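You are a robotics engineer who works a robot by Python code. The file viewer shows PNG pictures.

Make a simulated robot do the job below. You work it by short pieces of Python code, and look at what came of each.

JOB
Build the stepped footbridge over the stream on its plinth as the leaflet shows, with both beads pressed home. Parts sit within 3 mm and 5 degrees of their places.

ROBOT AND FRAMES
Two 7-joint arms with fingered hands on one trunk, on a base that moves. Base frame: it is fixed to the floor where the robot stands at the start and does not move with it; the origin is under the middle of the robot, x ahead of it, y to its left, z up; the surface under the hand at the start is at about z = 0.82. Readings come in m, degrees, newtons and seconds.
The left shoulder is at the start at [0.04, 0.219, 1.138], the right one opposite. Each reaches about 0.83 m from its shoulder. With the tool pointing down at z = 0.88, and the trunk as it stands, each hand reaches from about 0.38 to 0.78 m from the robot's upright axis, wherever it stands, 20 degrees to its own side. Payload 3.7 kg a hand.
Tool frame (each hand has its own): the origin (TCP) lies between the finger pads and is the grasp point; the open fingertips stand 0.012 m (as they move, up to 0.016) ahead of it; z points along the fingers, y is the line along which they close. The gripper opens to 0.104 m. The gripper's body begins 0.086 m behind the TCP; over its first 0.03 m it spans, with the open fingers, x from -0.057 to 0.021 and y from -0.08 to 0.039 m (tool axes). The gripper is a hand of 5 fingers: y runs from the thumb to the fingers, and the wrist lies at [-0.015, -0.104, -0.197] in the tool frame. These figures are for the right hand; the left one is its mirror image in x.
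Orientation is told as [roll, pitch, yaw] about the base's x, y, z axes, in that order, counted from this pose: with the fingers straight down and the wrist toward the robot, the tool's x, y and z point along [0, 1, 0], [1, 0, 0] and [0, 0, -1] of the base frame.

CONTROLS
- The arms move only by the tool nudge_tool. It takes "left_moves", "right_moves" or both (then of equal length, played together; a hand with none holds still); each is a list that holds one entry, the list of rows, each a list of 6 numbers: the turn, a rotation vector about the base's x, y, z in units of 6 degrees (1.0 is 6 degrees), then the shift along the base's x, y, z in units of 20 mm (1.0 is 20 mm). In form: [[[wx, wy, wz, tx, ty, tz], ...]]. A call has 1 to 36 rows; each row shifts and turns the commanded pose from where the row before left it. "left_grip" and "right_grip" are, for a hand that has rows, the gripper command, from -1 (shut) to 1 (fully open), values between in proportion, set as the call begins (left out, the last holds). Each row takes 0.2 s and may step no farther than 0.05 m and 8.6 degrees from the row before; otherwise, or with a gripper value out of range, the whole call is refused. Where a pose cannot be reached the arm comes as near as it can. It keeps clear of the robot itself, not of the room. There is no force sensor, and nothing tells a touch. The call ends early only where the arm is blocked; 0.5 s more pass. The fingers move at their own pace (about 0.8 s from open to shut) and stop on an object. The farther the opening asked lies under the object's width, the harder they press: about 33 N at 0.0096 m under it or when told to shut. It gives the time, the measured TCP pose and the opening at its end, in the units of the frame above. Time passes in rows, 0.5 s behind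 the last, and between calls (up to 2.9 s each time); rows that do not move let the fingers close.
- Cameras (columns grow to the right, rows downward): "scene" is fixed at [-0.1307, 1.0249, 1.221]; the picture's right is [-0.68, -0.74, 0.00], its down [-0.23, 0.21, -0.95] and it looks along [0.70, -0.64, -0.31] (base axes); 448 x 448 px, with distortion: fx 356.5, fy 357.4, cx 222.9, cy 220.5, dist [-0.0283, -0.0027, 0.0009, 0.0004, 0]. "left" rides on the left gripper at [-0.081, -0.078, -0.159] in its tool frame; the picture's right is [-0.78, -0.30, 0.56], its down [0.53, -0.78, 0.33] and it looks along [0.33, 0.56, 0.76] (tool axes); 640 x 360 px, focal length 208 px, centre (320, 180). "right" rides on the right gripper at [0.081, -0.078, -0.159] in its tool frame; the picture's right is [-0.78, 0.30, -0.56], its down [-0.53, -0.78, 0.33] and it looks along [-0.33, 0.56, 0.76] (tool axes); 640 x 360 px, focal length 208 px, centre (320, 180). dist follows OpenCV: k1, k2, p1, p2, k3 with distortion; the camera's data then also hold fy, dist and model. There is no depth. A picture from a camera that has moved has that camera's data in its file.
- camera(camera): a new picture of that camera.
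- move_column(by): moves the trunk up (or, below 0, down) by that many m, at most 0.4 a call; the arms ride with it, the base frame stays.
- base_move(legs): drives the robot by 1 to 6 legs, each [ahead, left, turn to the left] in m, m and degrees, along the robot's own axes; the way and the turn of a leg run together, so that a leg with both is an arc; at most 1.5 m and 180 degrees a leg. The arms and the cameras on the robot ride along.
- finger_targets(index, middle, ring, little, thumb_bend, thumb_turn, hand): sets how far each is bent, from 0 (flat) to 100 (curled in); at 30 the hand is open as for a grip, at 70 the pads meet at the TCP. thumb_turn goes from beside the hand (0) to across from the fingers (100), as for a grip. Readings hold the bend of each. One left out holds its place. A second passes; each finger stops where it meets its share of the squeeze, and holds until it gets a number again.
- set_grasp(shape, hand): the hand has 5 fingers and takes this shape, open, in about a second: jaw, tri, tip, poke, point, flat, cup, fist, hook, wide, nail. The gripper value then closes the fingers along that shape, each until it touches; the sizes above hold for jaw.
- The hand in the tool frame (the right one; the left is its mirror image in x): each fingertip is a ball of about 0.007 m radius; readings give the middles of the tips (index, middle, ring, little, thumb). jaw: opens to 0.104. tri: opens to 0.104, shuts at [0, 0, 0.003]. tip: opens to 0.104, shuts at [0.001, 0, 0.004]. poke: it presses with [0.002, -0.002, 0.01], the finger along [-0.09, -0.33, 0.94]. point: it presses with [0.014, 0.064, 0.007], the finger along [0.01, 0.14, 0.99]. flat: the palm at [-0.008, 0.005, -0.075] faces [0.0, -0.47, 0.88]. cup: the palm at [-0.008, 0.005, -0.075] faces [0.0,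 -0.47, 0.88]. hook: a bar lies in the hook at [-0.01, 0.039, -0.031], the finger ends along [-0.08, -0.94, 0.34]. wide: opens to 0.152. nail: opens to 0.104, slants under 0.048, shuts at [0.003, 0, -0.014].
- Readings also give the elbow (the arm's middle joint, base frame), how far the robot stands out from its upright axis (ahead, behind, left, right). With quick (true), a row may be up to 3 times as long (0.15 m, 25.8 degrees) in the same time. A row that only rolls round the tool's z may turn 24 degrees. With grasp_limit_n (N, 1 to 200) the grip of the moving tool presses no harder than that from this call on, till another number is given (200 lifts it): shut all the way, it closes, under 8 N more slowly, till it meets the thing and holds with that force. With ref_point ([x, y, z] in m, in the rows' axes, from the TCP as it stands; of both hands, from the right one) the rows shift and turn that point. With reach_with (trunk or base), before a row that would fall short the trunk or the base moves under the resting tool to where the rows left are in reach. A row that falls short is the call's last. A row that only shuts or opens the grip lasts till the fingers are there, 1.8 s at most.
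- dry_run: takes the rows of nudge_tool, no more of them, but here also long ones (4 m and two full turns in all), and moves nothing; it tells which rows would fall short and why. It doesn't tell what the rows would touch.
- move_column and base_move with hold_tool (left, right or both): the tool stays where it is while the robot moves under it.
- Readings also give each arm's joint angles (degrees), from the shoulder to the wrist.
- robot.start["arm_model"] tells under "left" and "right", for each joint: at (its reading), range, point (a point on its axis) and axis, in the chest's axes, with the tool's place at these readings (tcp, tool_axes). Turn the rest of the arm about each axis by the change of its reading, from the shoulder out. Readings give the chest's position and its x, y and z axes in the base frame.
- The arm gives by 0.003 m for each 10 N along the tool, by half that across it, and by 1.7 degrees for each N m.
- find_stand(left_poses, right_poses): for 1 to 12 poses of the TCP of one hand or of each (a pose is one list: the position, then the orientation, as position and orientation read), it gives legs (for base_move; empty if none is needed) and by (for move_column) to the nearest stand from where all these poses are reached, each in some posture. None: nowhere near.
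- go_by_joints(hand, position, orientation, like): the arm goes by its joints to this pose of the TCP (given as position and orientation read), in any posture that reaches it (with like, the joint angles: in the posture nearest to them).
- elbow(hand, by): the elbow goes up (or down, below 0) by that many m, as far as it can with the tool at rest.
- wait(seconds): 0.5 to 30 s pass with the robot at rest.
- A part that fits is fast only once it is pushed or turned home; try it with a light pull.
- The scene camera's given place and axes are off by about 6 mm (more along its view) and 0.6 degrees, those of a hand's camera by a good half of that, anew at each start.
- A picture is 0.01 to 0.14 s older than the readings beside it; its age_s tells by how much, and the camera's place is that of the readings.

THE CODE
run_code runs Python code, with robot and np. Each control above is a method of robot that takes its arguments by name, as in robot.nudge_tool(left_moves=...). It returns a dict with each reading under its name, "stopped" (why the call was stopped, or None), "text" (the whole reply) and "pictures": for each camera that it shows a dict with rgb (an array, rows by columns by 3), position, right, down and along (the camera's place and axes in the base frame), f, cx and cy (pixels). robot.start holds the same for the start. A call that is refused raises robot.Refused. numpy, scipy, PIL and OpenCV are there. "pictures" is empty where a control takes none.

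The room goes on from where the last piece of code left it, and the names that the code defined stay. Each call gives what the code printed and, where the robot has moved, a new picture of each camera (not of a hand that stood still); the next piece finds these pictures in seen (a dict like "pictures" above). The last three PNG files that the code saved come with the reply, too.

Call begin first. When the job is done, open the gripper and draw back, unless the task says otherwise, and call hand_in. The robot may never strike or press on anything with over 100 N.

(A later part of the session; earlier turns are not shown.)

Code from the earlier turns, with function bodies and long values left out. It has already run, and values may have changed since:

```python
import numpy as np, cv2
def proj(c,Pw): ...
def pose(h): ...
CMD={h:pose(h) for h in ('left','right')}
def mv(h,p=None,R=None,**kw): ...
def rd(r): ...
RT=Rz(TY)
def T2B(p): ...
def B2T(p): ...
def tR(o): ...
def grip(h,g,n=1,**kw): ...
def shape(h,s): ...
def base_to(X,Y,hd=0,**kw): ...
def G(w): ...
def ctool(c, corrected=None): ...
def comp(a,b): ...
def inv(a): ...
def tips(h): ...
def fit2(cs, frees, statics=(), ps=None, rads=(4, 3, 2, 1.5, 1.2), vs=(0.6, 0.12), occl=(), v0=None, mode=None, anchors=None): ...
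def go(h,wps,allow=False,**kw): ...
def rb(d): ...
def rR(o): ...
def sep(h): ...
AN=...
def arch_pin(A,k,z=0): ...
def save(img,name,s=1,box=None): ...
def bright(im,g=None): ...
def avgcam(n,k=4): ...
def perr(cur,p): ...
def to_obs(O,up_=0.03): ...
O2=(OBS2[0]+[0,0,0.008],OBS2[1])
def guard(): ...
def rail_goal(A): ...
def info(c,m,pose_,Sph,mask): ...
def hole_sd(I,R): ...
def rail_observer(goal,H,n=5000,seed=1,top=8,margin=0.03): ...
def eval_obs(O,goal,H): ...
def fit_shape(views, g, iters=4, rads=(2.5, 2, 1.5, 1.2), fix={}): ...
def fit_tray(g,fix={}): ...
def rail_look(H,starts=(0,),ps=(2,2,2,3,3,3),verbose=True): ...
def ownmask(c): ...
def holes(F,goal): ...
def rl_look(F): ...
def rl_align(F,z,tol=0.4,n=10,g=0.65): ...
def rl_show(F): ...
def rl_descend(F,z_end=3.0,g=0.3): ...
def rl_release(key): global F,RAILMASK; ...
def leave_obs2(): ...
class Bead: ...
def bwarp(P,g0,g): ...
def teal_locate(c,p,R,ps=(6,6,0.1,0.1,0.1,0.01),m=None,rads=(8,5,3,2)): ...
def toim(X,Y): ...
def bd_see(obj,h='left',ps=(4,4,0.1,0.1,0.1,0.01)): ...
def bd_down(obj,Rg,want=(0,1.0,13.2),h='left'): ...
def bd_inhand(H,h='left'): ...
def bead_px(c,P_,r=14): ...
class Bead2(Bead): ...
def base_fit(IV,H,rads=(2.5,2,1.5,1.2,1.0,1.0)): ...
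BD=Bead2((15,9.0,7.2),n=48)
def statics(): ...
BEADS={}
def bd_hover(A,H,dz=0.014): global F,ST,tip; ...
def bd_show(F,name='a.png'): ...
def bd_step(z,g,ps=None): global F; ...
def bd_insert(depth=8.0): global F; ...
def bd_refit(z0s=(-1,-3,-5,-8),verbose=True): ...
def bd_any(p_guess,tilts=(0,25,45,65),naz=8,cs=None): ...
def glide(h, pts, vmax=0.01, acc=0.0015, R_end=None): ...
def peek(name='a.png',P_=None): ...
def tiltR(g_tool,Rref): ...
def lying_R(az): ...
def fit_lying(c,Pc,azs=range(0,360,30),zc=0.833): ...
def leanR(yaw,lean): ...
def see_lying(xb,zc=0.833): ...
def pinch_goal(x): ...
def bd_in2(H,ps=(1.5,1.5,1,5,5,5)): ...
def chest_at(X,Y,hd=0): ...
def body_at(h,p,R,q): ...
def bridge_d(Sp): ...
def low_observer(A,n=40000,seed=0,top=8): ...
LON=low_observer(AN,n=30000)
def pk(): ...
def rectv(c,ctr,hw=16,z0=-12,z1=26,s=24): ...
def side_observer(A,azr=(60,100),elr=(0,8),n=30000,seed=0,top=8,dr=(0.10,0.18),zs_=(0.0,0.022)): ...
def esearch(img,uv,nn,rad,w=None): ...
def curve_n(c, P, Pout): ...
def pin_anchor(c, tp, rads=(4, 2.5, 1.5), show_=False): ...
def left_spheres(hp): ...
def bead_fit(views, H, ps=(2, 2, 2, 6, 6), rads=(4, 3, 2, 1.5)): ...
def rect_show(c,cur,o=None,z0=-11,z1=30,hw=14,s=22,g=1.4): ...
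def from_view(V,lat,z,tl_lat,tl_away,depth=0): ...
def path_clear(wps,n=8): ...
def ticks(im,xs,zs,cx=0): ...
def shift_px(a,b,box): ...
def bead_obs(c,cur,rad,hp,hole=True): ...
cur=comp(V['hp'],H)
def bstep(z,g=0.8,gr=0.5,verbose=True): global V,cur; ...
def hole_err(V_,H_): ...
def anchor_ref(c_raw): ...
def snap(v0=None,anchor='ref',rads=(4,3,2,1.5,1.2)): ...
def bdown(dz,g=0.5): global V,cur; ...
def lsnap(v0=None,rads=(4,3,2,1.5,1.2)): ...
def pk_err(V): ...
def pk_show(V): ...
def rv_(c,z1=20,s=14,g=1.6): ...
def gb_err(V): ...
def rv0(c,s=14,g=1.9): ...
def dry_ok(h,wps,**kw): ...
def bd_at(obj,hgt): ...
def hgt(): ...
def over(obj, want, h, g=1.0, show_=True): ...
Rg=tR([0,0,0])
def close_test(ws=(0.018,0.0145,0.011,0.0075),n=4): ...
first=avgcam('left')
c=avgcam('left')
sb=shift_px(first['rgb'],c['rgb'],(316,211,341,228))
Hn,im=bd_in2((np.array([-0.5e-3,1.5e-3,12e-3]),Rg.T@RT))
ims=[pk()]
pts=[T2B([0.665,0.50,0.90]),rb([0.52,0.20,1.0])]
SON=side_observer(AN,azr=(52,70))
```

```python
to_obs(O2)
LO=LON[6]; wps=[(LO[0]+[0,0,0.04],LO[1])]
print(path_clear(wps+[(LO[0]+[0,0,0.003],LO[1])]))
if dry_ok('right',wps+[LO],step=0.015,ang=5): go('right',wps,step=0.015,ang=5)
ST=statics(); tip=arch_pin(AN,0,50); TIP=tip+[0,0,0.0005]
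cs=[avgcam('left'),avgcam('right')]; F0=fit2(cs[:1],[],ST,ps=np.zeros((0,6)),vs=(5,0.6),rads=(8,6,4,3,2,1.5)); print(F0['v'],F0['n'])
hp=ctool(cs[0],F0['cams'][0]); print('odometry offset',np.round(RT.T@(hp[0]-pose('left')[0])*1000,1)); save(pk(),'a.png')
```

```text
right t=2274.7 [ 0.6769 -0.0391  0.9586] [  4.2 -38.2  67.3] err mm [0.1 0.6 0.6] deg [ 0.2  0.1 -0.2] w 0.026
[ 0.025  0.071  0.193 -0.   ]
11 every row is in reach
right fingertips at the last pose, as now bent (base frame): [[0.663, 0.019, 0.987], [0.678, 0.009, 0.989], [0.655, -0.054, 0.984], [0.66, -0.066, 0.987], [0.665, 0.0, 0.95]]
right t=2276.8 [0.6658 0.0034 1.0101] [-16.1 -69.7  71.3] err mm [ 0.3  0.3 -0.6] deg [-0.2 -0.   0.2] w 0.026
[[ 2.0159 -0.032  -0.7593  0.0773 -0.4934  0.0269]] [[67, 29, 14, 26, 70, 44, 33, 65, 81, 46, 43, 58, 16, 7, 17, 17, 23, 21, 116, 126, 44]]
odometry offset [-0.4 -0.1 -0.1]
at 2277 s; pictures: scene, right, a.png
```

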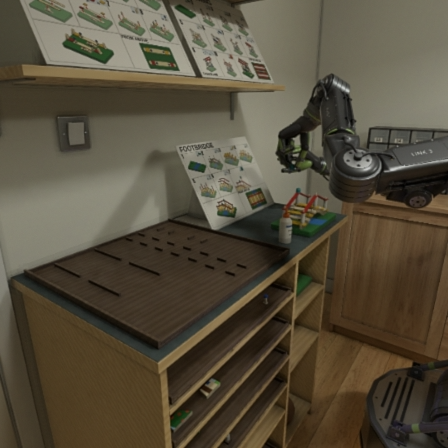

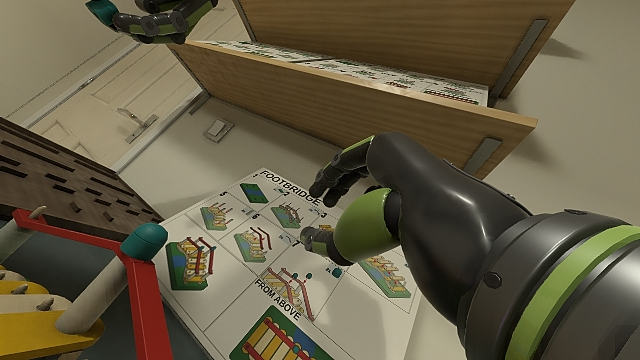

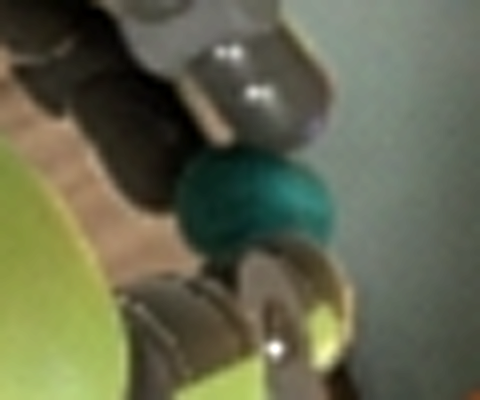

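```python
mv('right',LO[0]+[0,0,0.002],LO[1],step=0.008)
H=(np.array([-0.3,1.8,12.2])*1e-3,tR([0,0,0]).T@RT); hp=comp((TIP+[0,0,0.026],RT),inv(H))
pts=[T2B([0.52,-0.02,1.04]),np.r_[hp[0][:2],1.02],hp[0]]
if dry_ok('left',[(p,hp[1]) for p in pts],step=0.02): glide('left',pts,vmax=0.012,acc=0.002,R_end=hp[1])
V1=snap(anchor='pin',rads=(8,6,4,3,2,1.5,1.2)); print(V1['v'],V1['c']['pin_e'],np.round(RT.T@(V1['c']['position']-V1['F']['cams'][1]['position'])*1000,2),V1['F']['n'][1]); print(perr(comp(V1['hp'],H),TIP),sep('left'))
save(rect_show(V1['c'],comp(V1['hp'],H),None,z1=40),'a.png'); save(pk(),'b.png')
```

```text
right t=2278.3 [0.6645 0.0057 0.9723] [-15.9 -69.8  71.2] err mm [-1.   2.6 -0.4] deg [-0.1  0.   0.3] w 0.026
12 every row is in reach
left fingertips at the last pose, as now bent (base frame): [[0.524, 0.011, 0.971], [0.522, 0.028, 0.971], [0.503, 0.04, 1.04], [0.498, 0.052, 1.045], [0.501, 0.015, 0.971]]
22 rows
[[ 0.6038 -1.0442 -1.026  -0.0411 -0.1924  0.2524]
 [-0.4858  3.4711 -0.9202  0.2351 -0.2878  0.7504]] 0.2701169762527606 [ 0.11 -0.03  0.27] [0, 5, 4, 0, 0, 17, 0, 34, 0, 37, 0, 0, 8, 0, 39, 0, 0, 0, 68, 19, 35]
(array([-0.24,  0.33, 25.98]), array([ 0.2, -0.5])) 22.2
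at 2283 s; pictures: scene, right, left, a.png, b.png
```

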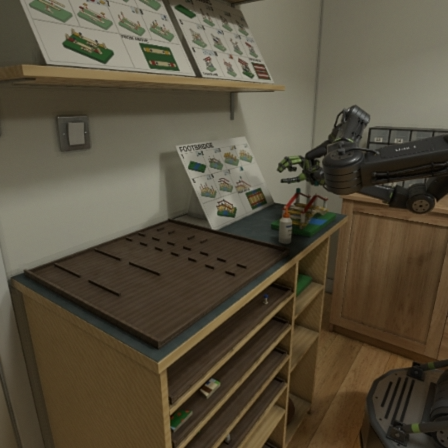

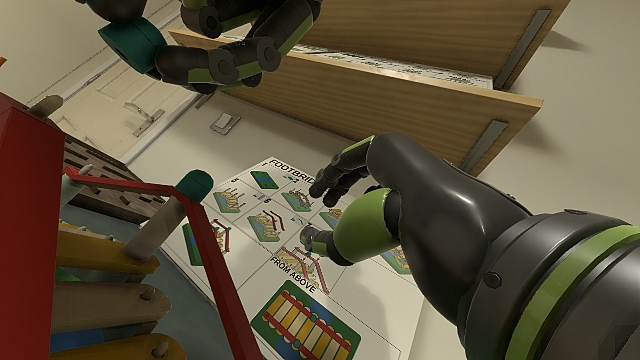

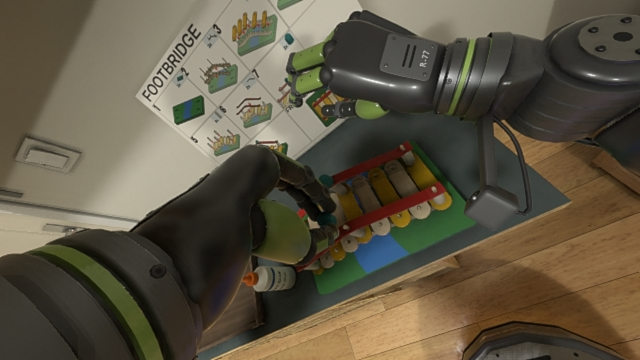

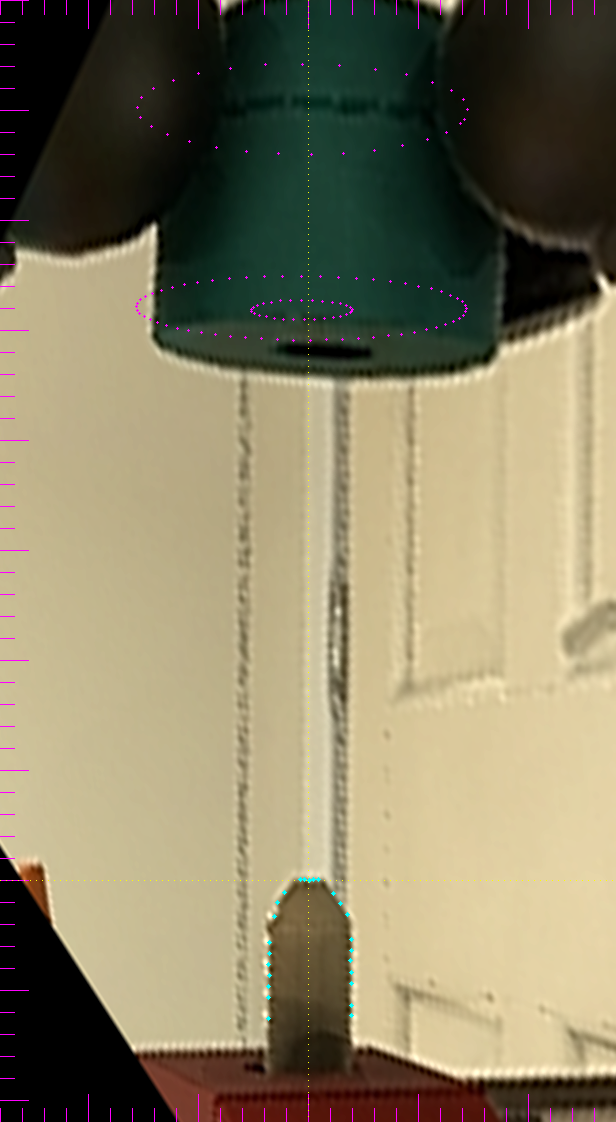

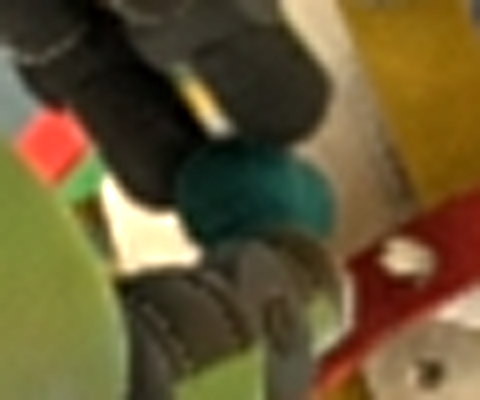

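```python
Hi=from_view(V1,0.78,24.1,1.5,-1)
H,O_,sd=bead_fit([(V1['c'],V1['hp'])],Hi,rads=(1.5,1.5,1.2)); print(np.round(H[0]*1000,2),np.round(H[1][:,2],3),np.round(sd,2),perr(comp(V1['hp'],H),TIP))
save(rect_show(V1['c'],comp(V1['hp'],H),O_[0],z0=18,z1=40),'b.png')
SO=SON[1]; wps=[(LO[0]+RT@[0,-0.03,0.02],LO[1]),(SO[0]+RT@[0,-0.025,0.015],SO[1]),SO]
pc=path_clear(wps); print(pc)
if pc[:3].min()>0.02 and dry_ok('right',wps,step=0.015,ang=5):
    go('right',wps,step=0.015,ang=5)
    V2=snap(anchor='pin',rads=(8,6,4,3,2,1.5,1.2)); print(V2['v'],V2['c']['pin_e'],np.round(RT.T@(V2['c']['position']-V2['F']['cams'][1]['position'])*1000,2),V2['F']['n'][1]); print(perr(comp(V2['hp'],H),TIP),sep('left'))
    print('bead shift in left picture',shift_px(V1['cs'][0]['rgb'],V2['cs'][0]['rgb'],(316,211,338,226)))
    save(rect_show(V2['c'],comp(V2['hp'],H),None,z1=36),'a.png')
```

```text
[-0.78  2.83 14.12] [-0.031  0.041 -0.999] [0.54 0.12 0.11 0.42 0.32] (array([ 0.78, -0.14, 24.04]), array([ 2.5, -2.3]))
[ 0.027  0.074  0.069 -0.01 ]
15 every row is in reach
right fingertips at the last pose, as now bent (base frame): [[0.616, -0.08, 1.01], [0.618, -0.098, 1.012], [0.559, -0.124, 0.997], [0.553, -0.136, 0.998], [0.609, -0.094, 0.971]]
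right t=2286.4 [ 0.6098 -0.0924  0.9927] [-23.9 -79.1  32.1] err mm [ 0.7  0.1 -0.1] deg [0.1 0.  0.1] w 0.026
[[-0.032  -1.2086 -1.433  -0.1097 -0.21    0.2002]
 [-0.2234  1.2014  0.0295 -0.1484 -0.2724 -0.0888]] 0.15916190783436615 [-0.02  0.04  0.19] [0, 11, 4, 0, 0, 29, 0, 18, 0, 42, 2, 0, 0, 0, 26, 2, 7, 0, 50, 33, 33]
(array([ 0.7 ,  0.07, 23.9 ]), array([ 2.4, -1.9])) 22.2
bead shift in left picture [0.01 0.12]
at 2286 s; pictures: scene, right, b.png, a.png
```

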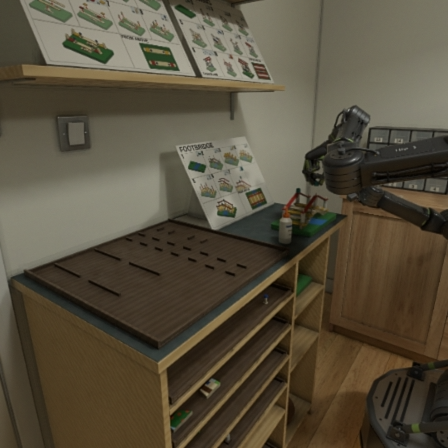

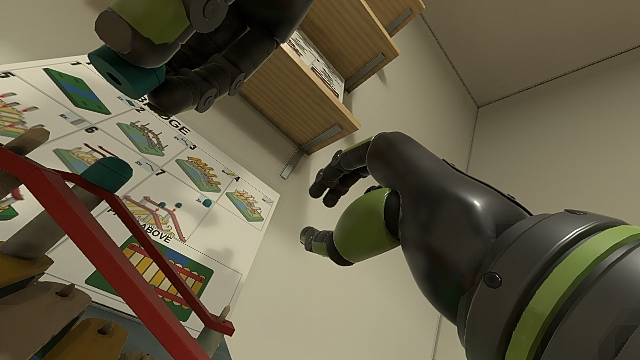

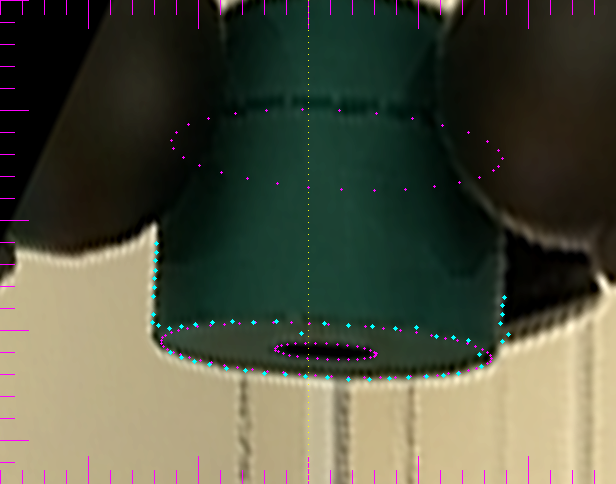

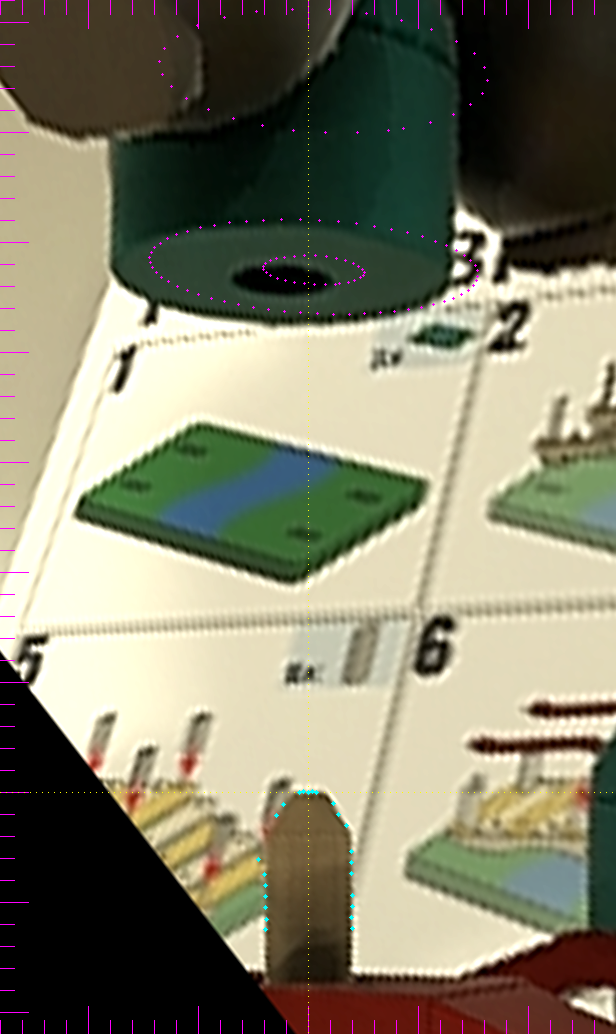

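```python
d1=TIP-V1['c']['position']; d1[2]=0; d1/=np.linalg.norm(d1)
Hi=(H[0]+V2['hp'][1].T@(d1*1.8e-3+[0,0,0.0001]),H[1])
H,O_,sd=bead_fit([(V1['c'],V1['hp']),(V2['c'],V2['hp'])],Hi,rads=(1.5,1.5,1.2)); print(np.round(H[0]*1000,2),np.round(H[1][:,2],3),np.round(sd,2),perr(comp(V2['hp'],H),TIP))
save(np.hstack([rect_show(V_['c'],comp(V_['hp'],H),o,z0=18,z1=38) for V_,o in zip((V1,V2),O_)]),'b.png')
OFF=V2['c']['position']-V2['F']['cams'][1]['position']; REF=V2['c']; LREF=V2['cs'][0]
def snap(v0=None,anchor='off',rads=(4,3,2,1.5,1.2)):
    cs=[avgcam('left'),avgcam('right')]; bc=comp(ctool(cs[0]),H)
    Fq=fit2(cs,[],ST,ps=np.zeros((0,6)),vs=(4,0.6),rads=rads,occl=[(BD,*bc)],v0=v0)
    if anchor=='pin': c=pin_anchor(Fq['cams'][1],TIP)
    else: c=dict(Fq['cams'][1]); c['position']=c['position']+OFF; c['sh']=np.round(proj(c,TIP)-proj(REF,TIP),2)
    return dict(F=Fq,c=c,hp=ctool(cs[0],Fq['cams'][0]),v=Fq['v'],cs=cs,raw=pose('left'))
V=V2
for z,g,gr in ((10,1,1),(5,0.8,0.5),(3,0.7,0)):
    e,tl=bstep(z,g,gr); print('    ',V['c']['sh'],shift_px(LREF['rgb'],V['cs'][0]['rgb'],(318,213,336,224)))
save(rect_show(V['c'],cur,V['o'],z1=20,s=26),'a.png')
```

```text
[ 1.05  3.15 14.29] [-0.02   0.041 -0.999] [0.04 0.04 0.03 0.28 0.32] (array([ 1.01,  1.91, 23.74]), array([ 2.4, -1.3]))
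hand says [ 0.69  0.38 10.11] [ 0.2 -0.4] seen [ 0.82  0.5  10.34] [0.1 0. ] sep 22.2
     [ 4.25 -0.09] [0.1  0.07]
hand says [-0.52 -0.81  5.16] [0.1 0.1] seen [-0.63 -1.18  5.5 ] [0.1 0.5] sep 22.8
     [ 3.77 -0.41] [0.2  0.18]
hand says [-0.35 -0.35  2.8 ] [0.  0.1] seen [-0.41 -0.69  2.89] [-0.5  1.1] sep 22.6
     [ 4.05 -0.81] [0.02 0.06]
at 2289 s; pictures: scene, left, b.png, a.png
```

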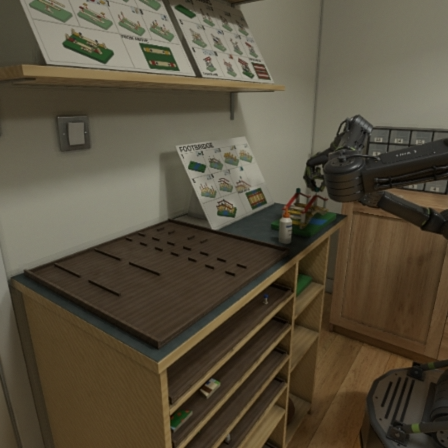

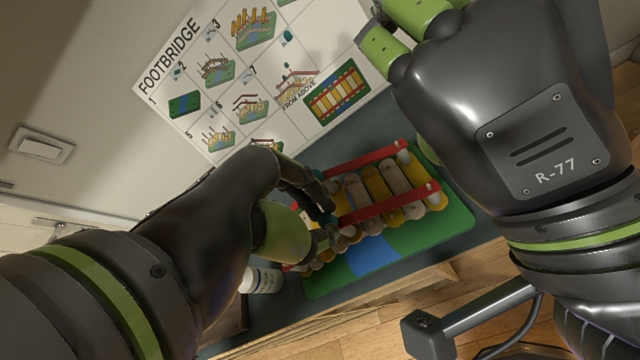

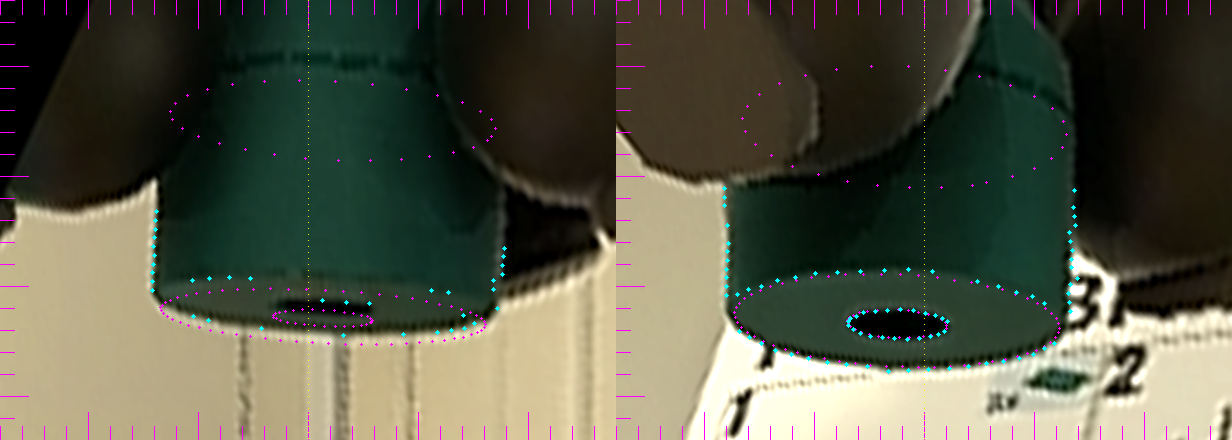

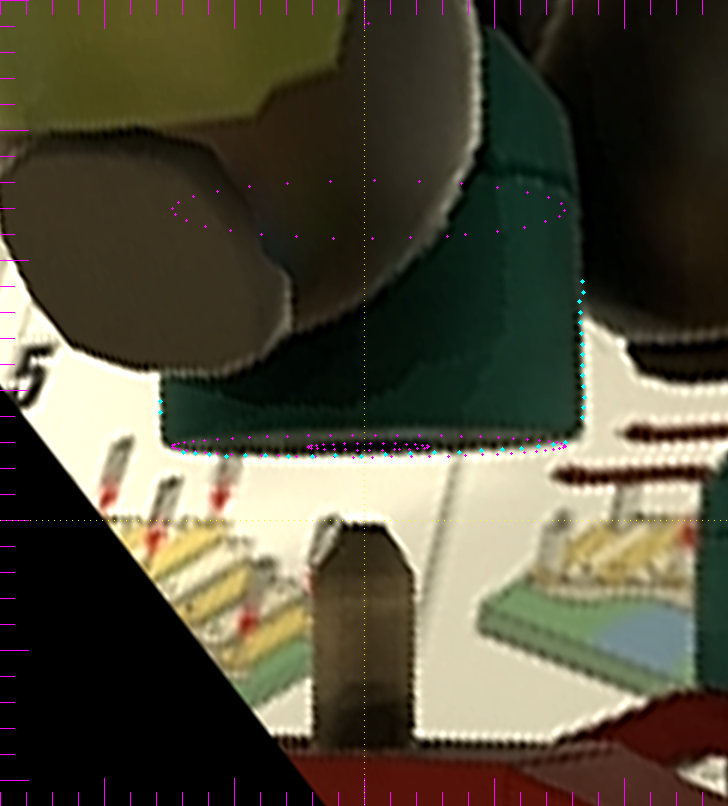

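```python
ims=[]
for i in range(5):
    e,e2=bdown(1.2,0.6); ims.append(rect_show(V['c'],cur,V['o'],z1=12,s=14,hw=13))
    if e2[2]-e[2]>0.7 or np.abs(e[:2]).max()>1.0 or e[2]<-2.4: break
save(np.hstack(ims),'a.png')
```

```text
hand says [-0.08 -0.06  1.92] [-0.1  0.1] seen [-0.13 -0.61  1.92] [-0.9  1. ] sep 22.6 cmd-meas z 0.7 [ 3.91 -0.65]
hand says [0.26 0.41 1.34] [-0.   0.1] seen [ 0.26 -0.21  1.46] [-0.5  1.3] sep 22.6 cmd-meas z -0.5 [ 3.74 -0.46]
hand says [ 0.52  0.12 -0.33] [-0. -0.] seen [ 0.56 -0.05  0.22] [-0.5  0.7] sep 22.1 cmd-meas z 0.3 [ 4.5  -0.61]
hand says [-0.49 -0.11 -1.02] [0.  0.1] seen [-0.52 -0.36 -0.7 ] [-0.3  0.2] sep 22.5 cmd-meas z 1.1 [ 3.98 -0.73]
hand says [ 0.15 -0.01 -2.73] [0.3 0.1] seen [ 0.16 -0.05 -2.96] [ 1.1 -1.3] sep 22.6 cmd-meas z 0.1 [ 3.52 -1.6 ]
at 2291 s; pictures: scene, left, a.png
```

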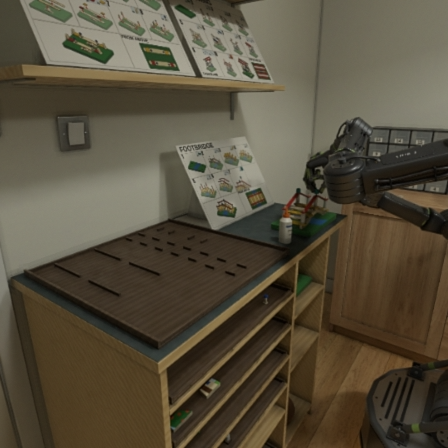

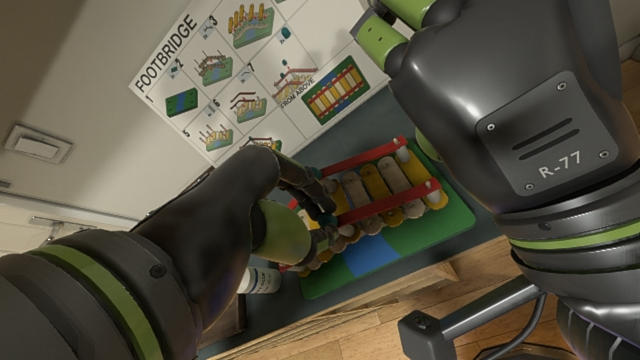

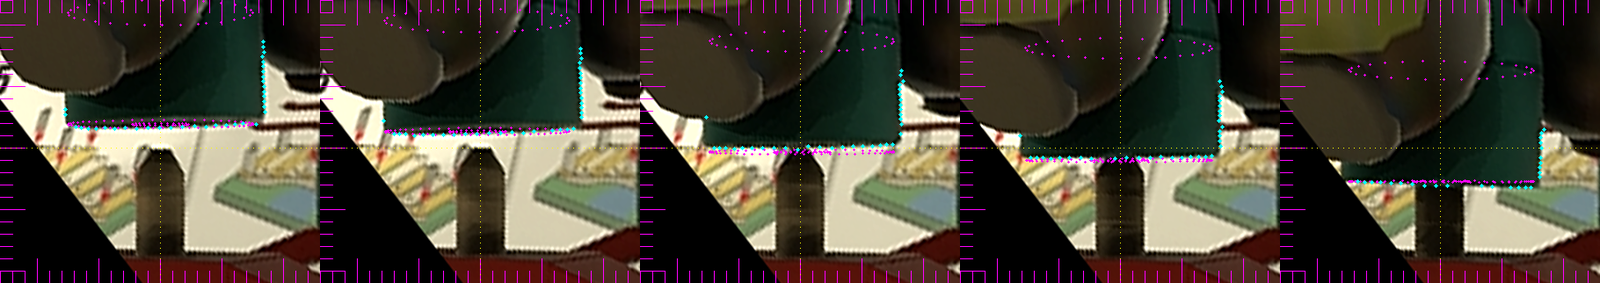

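```python
ims=[]
for i in range(4):
    e,e2=bdown(1.1,0.5); ims.append(rect_show(V['c'],cur,V['o'],z1=10,s=18,hw=13,g=1.9))
    if e2[2]-e[2]>0.8 or np.abs(e[:2]).max()>1.2 or e[2]<-5.6: break
save(np.hstack(ims),'a.png')
```

```text
hand says [ 0.14  0.18 -2.96] [0.3 0.1] seen [ 0.11  0.17 -3.3 ] [ 1.2 -1.1] sep 22.6 cmd-meas z -0.3 [ 3.23 -1.58]
hand says [ 0.68  0.35 -5.65] [-0.   0.1] seen [ 0.68  0.25 -5.29] [ 0.8 -1. ] sep 22.6 cmd-meas z 1.5 [ 3.62 -0.46]
at 2293 s; pictures: scene, a.png
```

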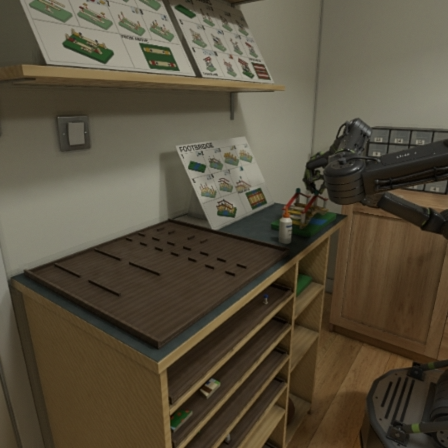

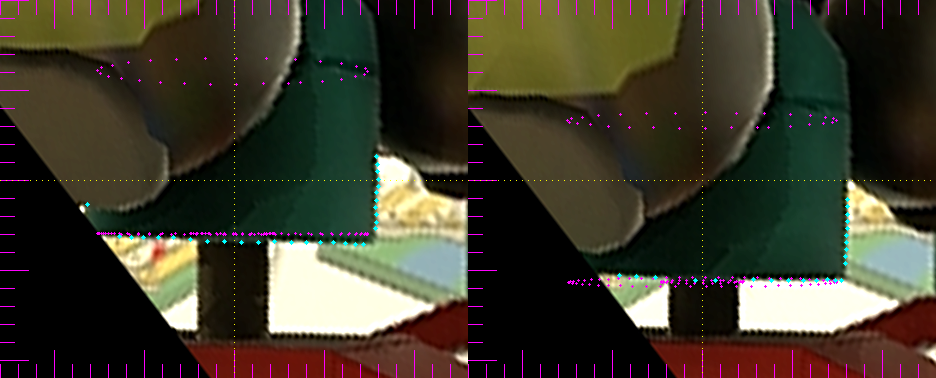

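```python
grip('left',G(0.017),2); grip('left',G(0.024),2); print(tips('left'))
mv('left',CMD['left'][0]+[0,0,0.028],step=0.004,quiet=True)
def lsnap(v0=None,rads=(4,3,2,1.5,1.2)):
    cs=[avgcam('left'),avgcam('right')]; Fq=fit2(cs,[],ST,ps=np.zeros((0,6)),vs=(4,0.6),rads=rads,v0=v0,occl=[(BD,TIP-[0,0,0.0084],RT)])
    c=dict(Fq['cams'][1]); c['position']=c['position']+OFF; c['sh']=np.round(proj(c,TIP)-proj(REF,TIP),2)
    return dict(F=Fq,c=c,hp=ctool(cs[0],Fq['cams'][0]),v=Fq['v'],cs=cs,raw=pose('left'))
V=lsnap(V['v']); im,xs,zs,r_,d_=rectv(V['c'],TIP,hw=16,z0=-14,z1=18,s=26); save(ticks(bright(im,1.6),xs,zs),'a.png')
```

```text
[[-9.0, 19.4, 3.8], [9.1, 19.2, 4.1], [0.2, -20.0, 2.7]]
at 2296 s; pictures: scene, left, a.png
```

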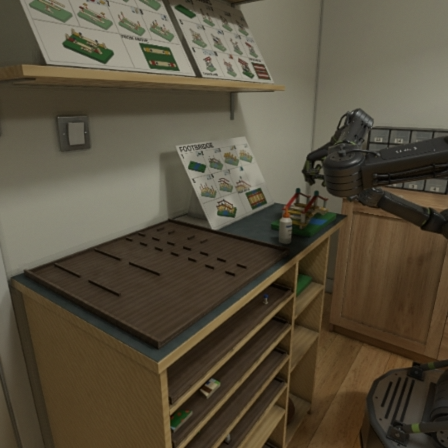

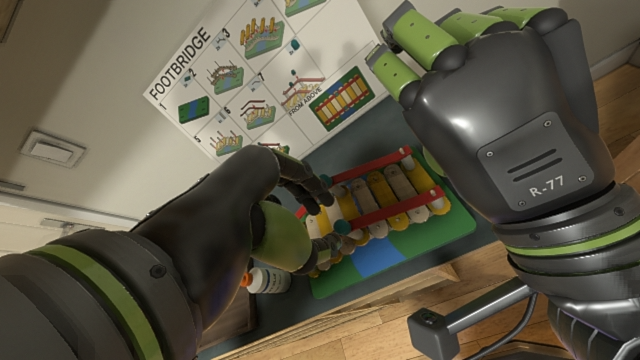

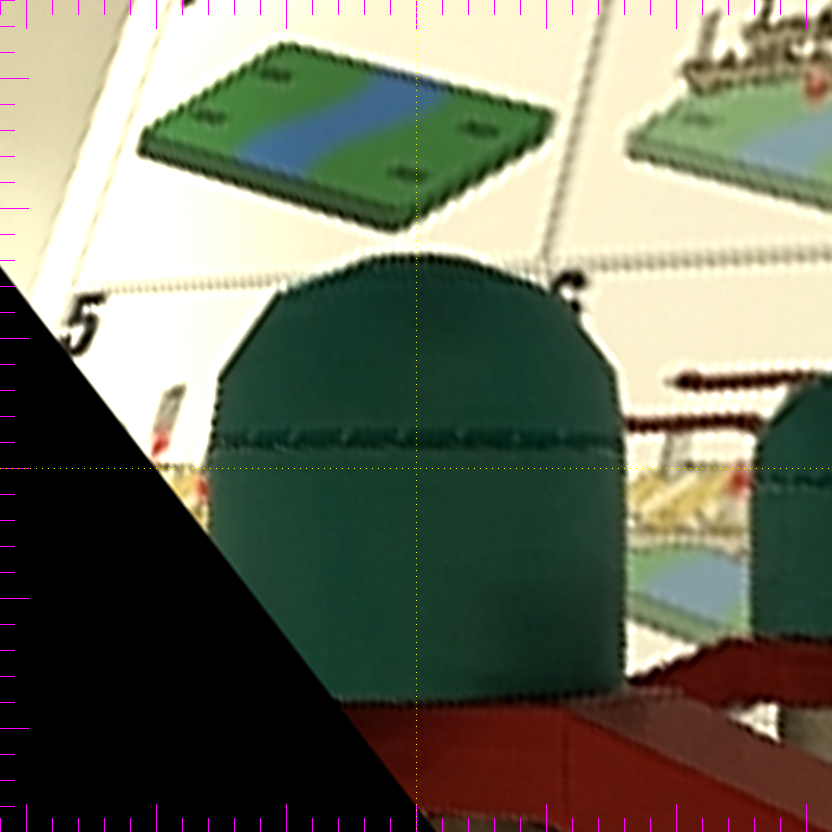

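```python
BEADS['N']=(BD,TIP-[0,0,0.0084],RT.copy()); ST=statics(); DOME=TIP+[0,0,0.0082]
mv('left',TIP+[0,0,0.08],tR([0,0,0]),step=0.008,ang=3,quiet=True)
grip('left',G(0.024),1,grasp_limit_n=200)
shape('left','poke'); rd(robot.wait(seconds=0.5)); print(tips('left'))
V=lsnap(V['v']); print(np.round(pk_err(V),1))
for z in (15,6,2.5):
    mv('left',CMD['left'][0]-RT@(pk_err(V)-[0,0,z])*1e-3,step=0.006,quiet=True); V=lsnap(V['v']); print(np.round(pk_err(V),1),V['c']['sh'],tips('left')[0])
save(pk_show(V),'a.png')
```

```text
[[-2.7, -1.4, 1.5], [9.3, -3.7, -46.7], [-6.7, -5.0, -39.9]]
[ 4.  -2.8 61.8]
[-0.6 -0.3 14.1] [6.11 0.38] [-2.7, 0.9, 3.4]
[0.  1.1 6.6] [6.17 0.48] [-2.7, 0.9, 3.4]
[-0.  -0.2  1.8] [5.91 0.23] [-2.7, 0.9, 3.4]
at 2304 s; pictures: scene, left, a.png
```

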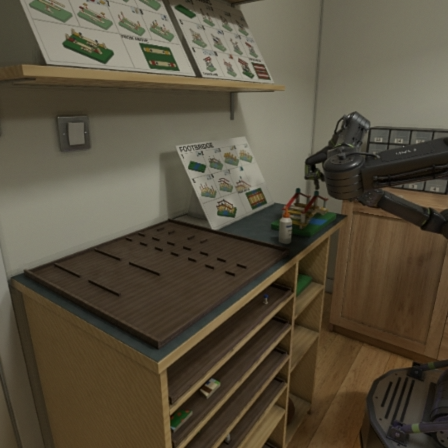

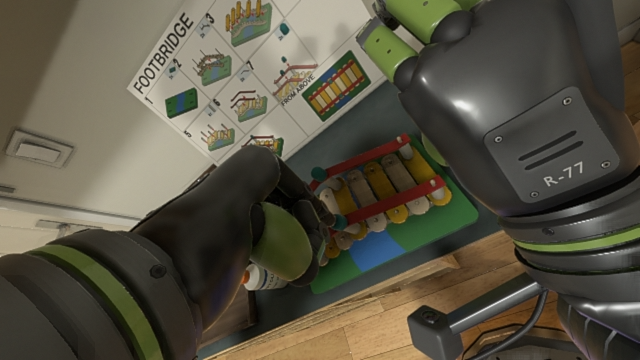

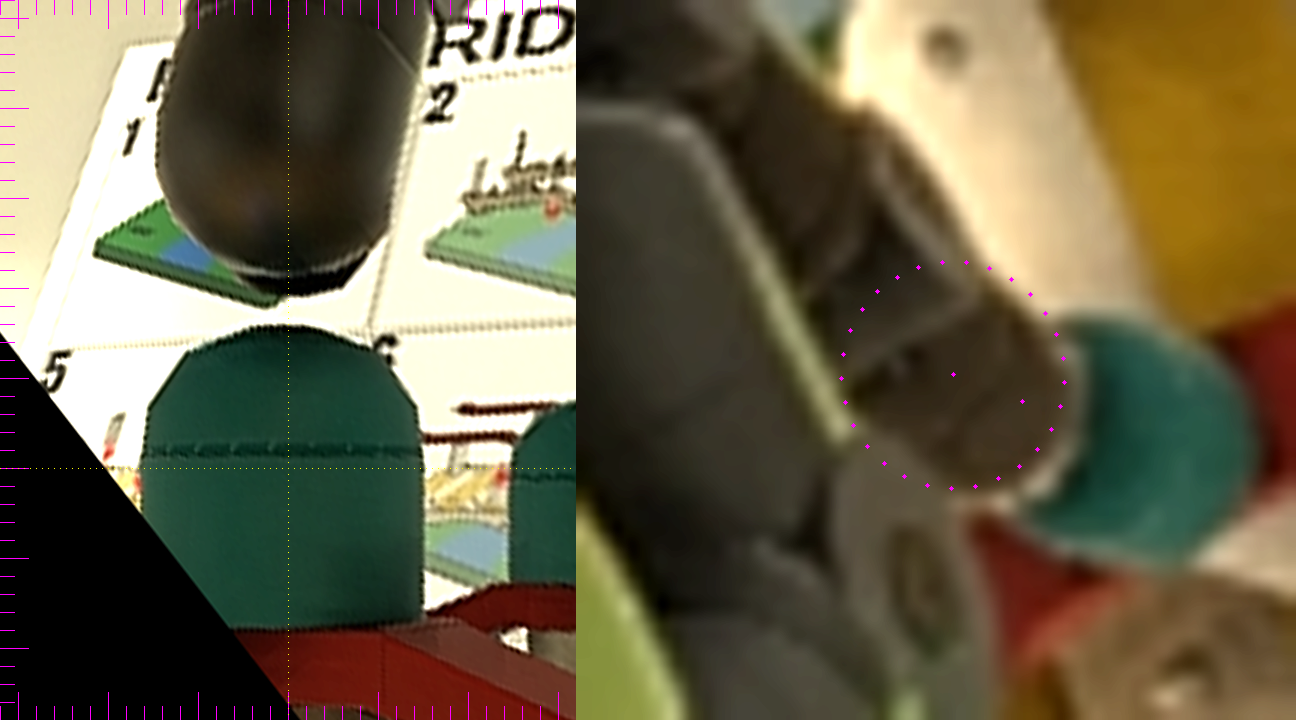

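```python
ims=[]; z_c=CMD['left'][0][2]; lag0=(CMD['left'][0][2]-pose('left')[0][2])*1000
for dz in (2.8,2,2,2,2,2.2):
    mv('left',CMD['left'][0]-[0,0,dz*1e-3],step=0.002,quiet=True); V=lsnap(V['v']); ims.append(rv_(V['c'],s=10)); e=pk_err(V)
    print(np.round(e,1),'cmd %.1f'%((CMD['left'][0][2]-z_c)*1000),'lag %.1f'%(lag0-(CMD['left'][0][2]-pose('left')[0][2])*1000),V['c']['sh'],tips('left')[0])
    if tips('left')[0][1]<-5.5 or np.abs(e[:2]).max()>5: break
save(np.hstack(ims),'a.png')
```

```text
[ 0.6 -0.9 -0.7] cmd -2.8 lag 0.7 [5.23 0.6 ] [-2.7, 0.9, 3.4]
[ 0.9 -1.3 -1.2] cmd -4.8 lag 2.2 [ 2.9  -0.96] [-2.2, 0.2, 3.1]
[ 2.2 -1.3 -1.7] cmd -6.8 lag 2.3 [ 3.24 -3.07] [-3.2, -2.0, 1.8]
[ 2.3 -0.9 -2.2] cmd -8.8 lag 4.3 [ 1.36 -1.59] [-3.2, -2.0, 1.8]
[ 1.  -1.4 -1.2] cmd -10.8 lag 8.2 [-0.01 -1.67] [-1.8, -0.9, 2.8]
[ 1.8 -1.4 -1.5] cmd -13.0 lag 8.5 [ 1.93 -0.21] [-3.5, -0.5, 1.3]
at 2308 s; pictures: scene, left, a.png
```

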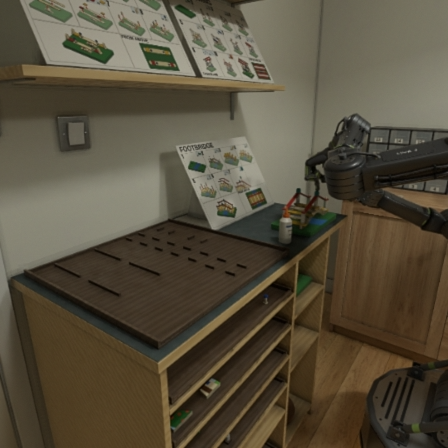

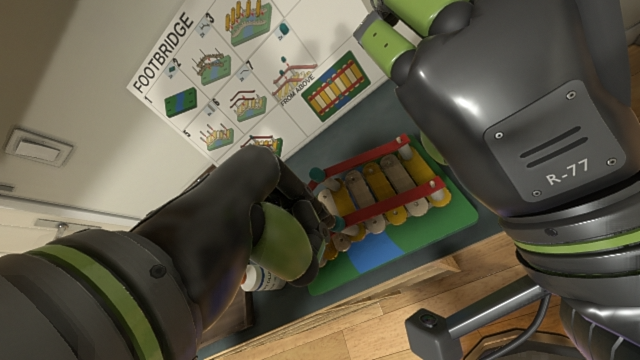

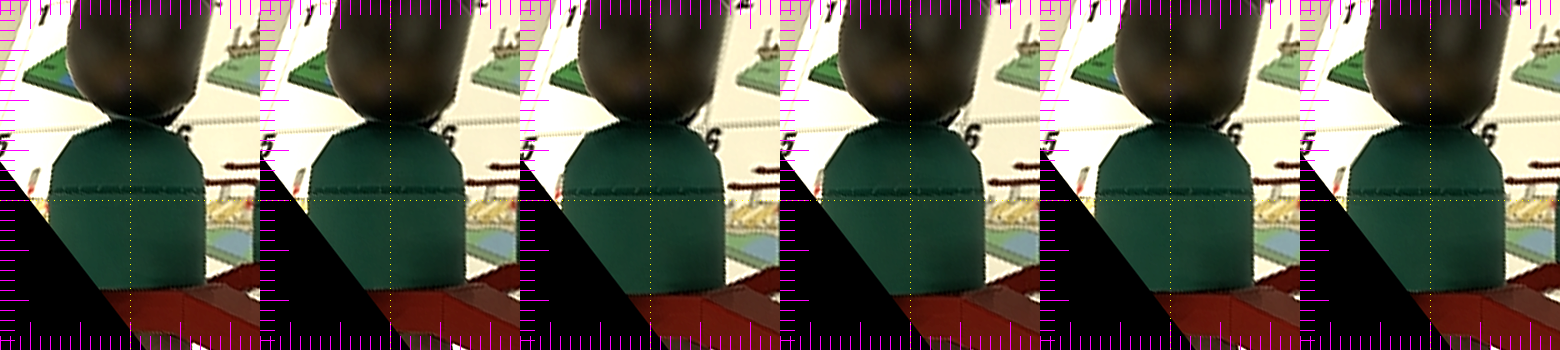

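```python
rd(robot.wait(seconds=0.5))
mv('left',CMD['left'][0]+[0,0,0.017],step=0.003,quiet=True); V=lsnap(V['v']); a=rv_(V['c'],s=20); print(V['c']['sh'],np.round(pk_err(V),1))
mv('left',TIP+[0,0,0.08],tR([0,0,0]),step=0.01,quiet=True)
shape('left','jaw'); shape('left','tri'); grip('left',G(0.026),3,grasp_limit_n=8); print(tips('left'))
V=lsnap(V['v'])
for z in (20,8,-0.5):
    mv('left',CMD['left'][0]-RT@(gb_err(V)-[0,0,z])*1e-3,step=0.006,quiet=True); V=lsnap(V['v']); print(np.round(gb_err(V),1),V['c']['sh'])
save(np.hstack([a,rv_(V['c'],s=20)]),'a.png')
```

```text
[ 3.31 -0.91] [-1.1 -1.   5.1]
[[-7.8, 20.4, 3.0], [8.5, 20.1, 4.5], [0.3, -20.1, 3.0]]
[ 1.9  0.2 20. ] [ 3.38 -1.73]
[-0.5 -0.   8.9] [ 3.39 -1.87]
[-0.7  0.4 -1.7] [5.09 0.55]
at 2320 s; pictures: scene, left, a.png
```

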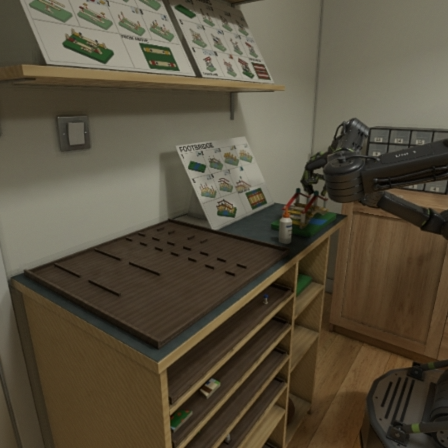

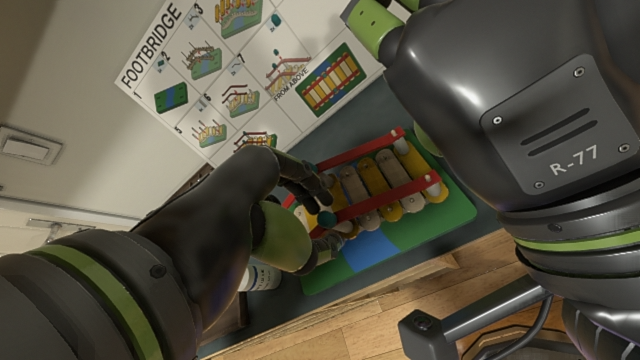

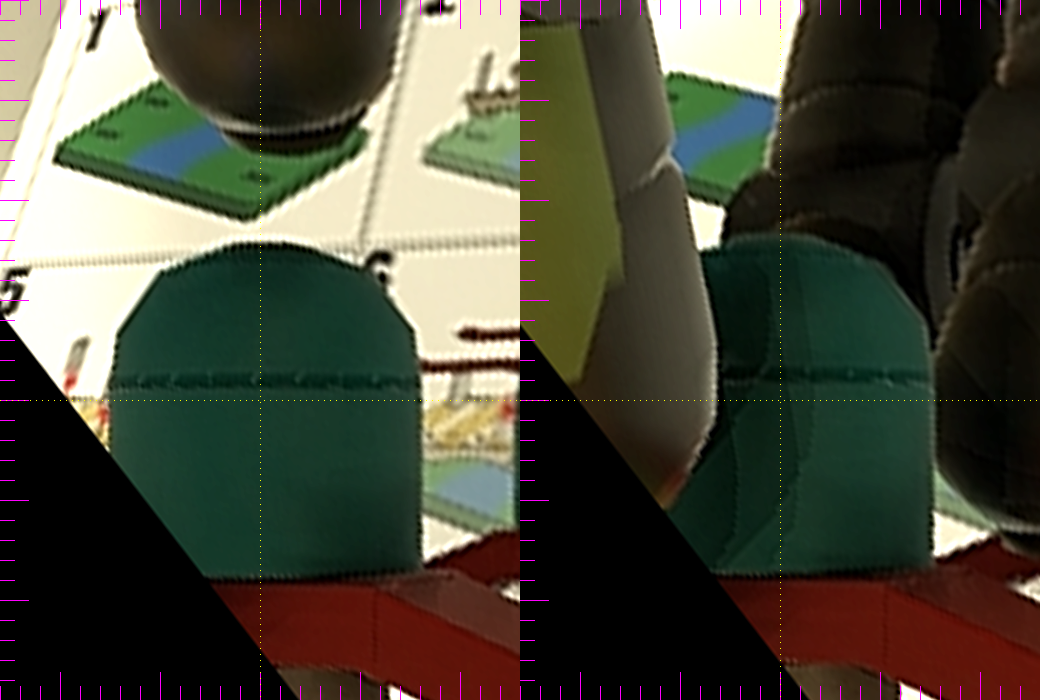

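```python
for w in (0.018,0.0125,0.009): grip('left',G(w),2,grasp_limit_n=5)
V=lsnap(V['v']); print(np.round(gb_err(V),1),round(sep('left'),1)); C0=V['c']
def fixed(c_raw,hw=22,z0=-16,z1=6,s=12,ctr=None):
    q=dict(C0); q['rgb']=c_raw['rgb']; return rectv(q,TIP+r_*0.012,hw=hw,z0=z0,z1=z1,s=s)
def rail_z(c_raw):
    im,xs,zs,_,_=fixed(c_raw); f=im.astype(np.float32); red=np.clip((f[...,0]-f[...,1])/(f.sum(2)+20),0,0.3)
    g_=cv2.cvtColor(im,cv2.COLOR_RGB2GRAY).astype(np.float32); return im,xs,zs,red,g_
im0,xs,zs,red0,g0=rail_z(V['cs'][1]); ims=[ticks(bright(im0,1.9),xs,zs)]
def ecc(A,B):
    W=np.eye(2,3,dtype=np.float32); return np.round(-cv2.findTransformECC(A,B,W,cv2.MOTION_TRANSLATION,(3,100,1e-6),None,5)[1][1,2]/12,2)
near=(slice(int((6+7.5)*12),int((6+15)*12)),slice(int(12*12),int(21*12))); far=(slice(int((6+6.0)*12),int((6+10)*12)),slice(int(23*12),int(42*12)))
lag0=(CMD['left'][0][2]-pose('left')[0][2])*1000
for i in range(4):
    mv('left',CMD['left'][0]+[0,0,0.001],step=0.002,quiet=True); c=avgcam('right'); im,xs,zs,red,g_=rail_z(c); ims.append(ticks(bright(im,1.9),xs,zs))
    dn,df=ecc(red0[near],red[near]),ecc(red0[far],red[far]); print('near rail up',dn,'far rail up',df,round(sep('left'),1),'lag %.1f'%((CMD['left'][0][2]-pose('left')[0][2])*1000-lag0))
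    if dn-df>0.6: break
npull=i+1; save(np.vstack(ims),'a.png')
```

```text
[-0.5 -0.1 -1.4] 24.0
near rail up 0.07 far rail up 0.12 23.4 lag 0.7
near rail up 0.59 far rail up 0.2 23.6 lag 1.1
Traceback (most recent call last):
  File "code402", line 15, in <module>
    dn,df=ecc(red0[near],red[near]),ecc(red0[far],red[far]); print('near rail up',dn,'far rail up',df,round(sep('left'),1),'lag %.1f'%((CMD['left'][0][2]-pose('left')[0][2])*1000-lag0))
          ~~~^^^^^^^^^^^^^^^^^^^^^^
  File "code402", line 10, in ecc
    W=np.eye(2,3,dtype=np.float32); return np.round(-cv2.findTransformECC(A,B,W,cv2.MOTION_TRANSLATION,(3,100,1e-6),None,5)[1][1,2]/12,2)
                                                     ~~~~~~~~~~~~~~~~~~~~^^^^^^^^^^^^^^^^^^^^^^^^^^^^^^^^^^^^^^^^^^^^^^^^^^
cv2.error: OpenCV(4.12.0) /io/opencv/modules/video/src/ecc.cpp:589: error: (-7:Iterations do not converge) The algorithm stopped before its convergence. The correlation is going to be minimized. Images may be uncorrelated or non-overlapped in function 'findTransformECC'
at 2325 s; pictures: scene, left
```

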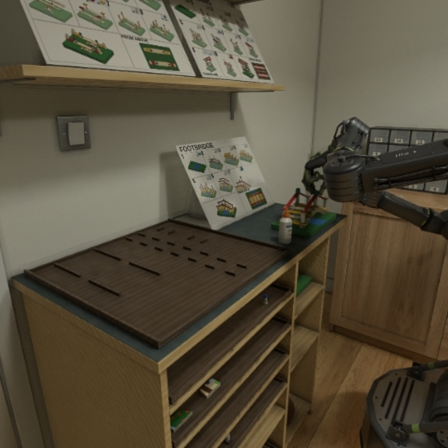

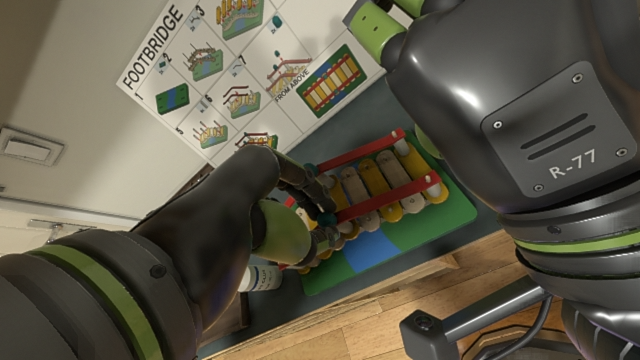

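```python
save(np.vstack(ims),'a.png'); print(len(ims))
```

```text
4
at 2325 s; pictures: a.png
```

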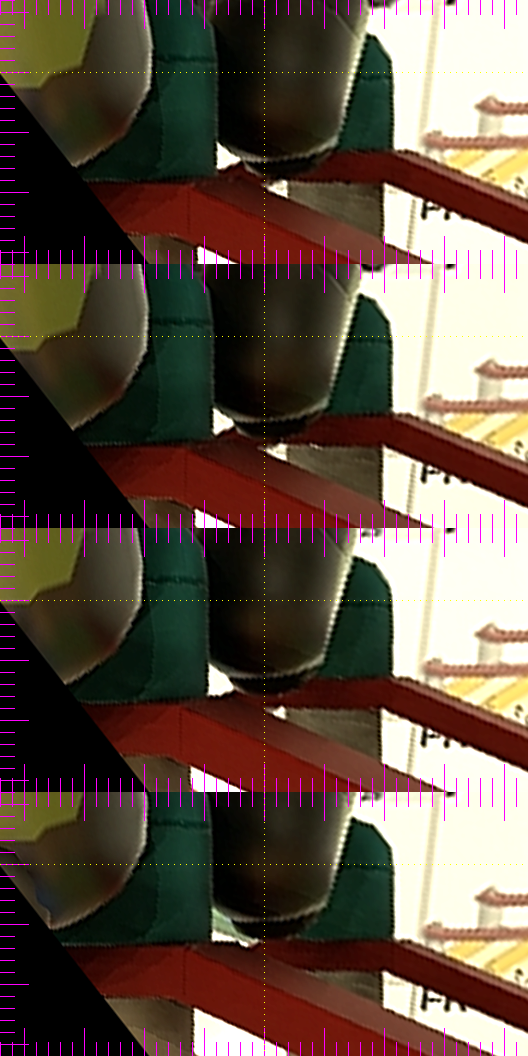

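```python
ims=[ticks(bright(im0,1.9),xs,zs)]
for dz in (1.5,1.5,1.5):
    mv('left',CMD['left'][0]-[0,0,dz*1e-3],step=0.001,quiet=True); print('lag %.1f'%((CMD['left'][0][2]-pose('left')[0][2])*1000-lag0))
ims.append(ticks(bright(fixed(avgcam('right'))[0],1.9),xs,zs))
grip('left',G(0.017),2); grip('left',G(0.026),2)
mv('left',CMD['left'][0]+[0,0,0.03],step=0.004,quiet=True); ims.append(ticks(bright(fixed(avgcam('right'))[0],1.9),xs,zs))
V=lsnap(V['v']); save(rv_(V['c'],s=20),'b.png')
save(np.vstack(ims),'a.png')
```

```text
lag -0.8
lag -1.6
lag -2.8
at 2331 s; pictures: scene, left, b.png, a.png
```

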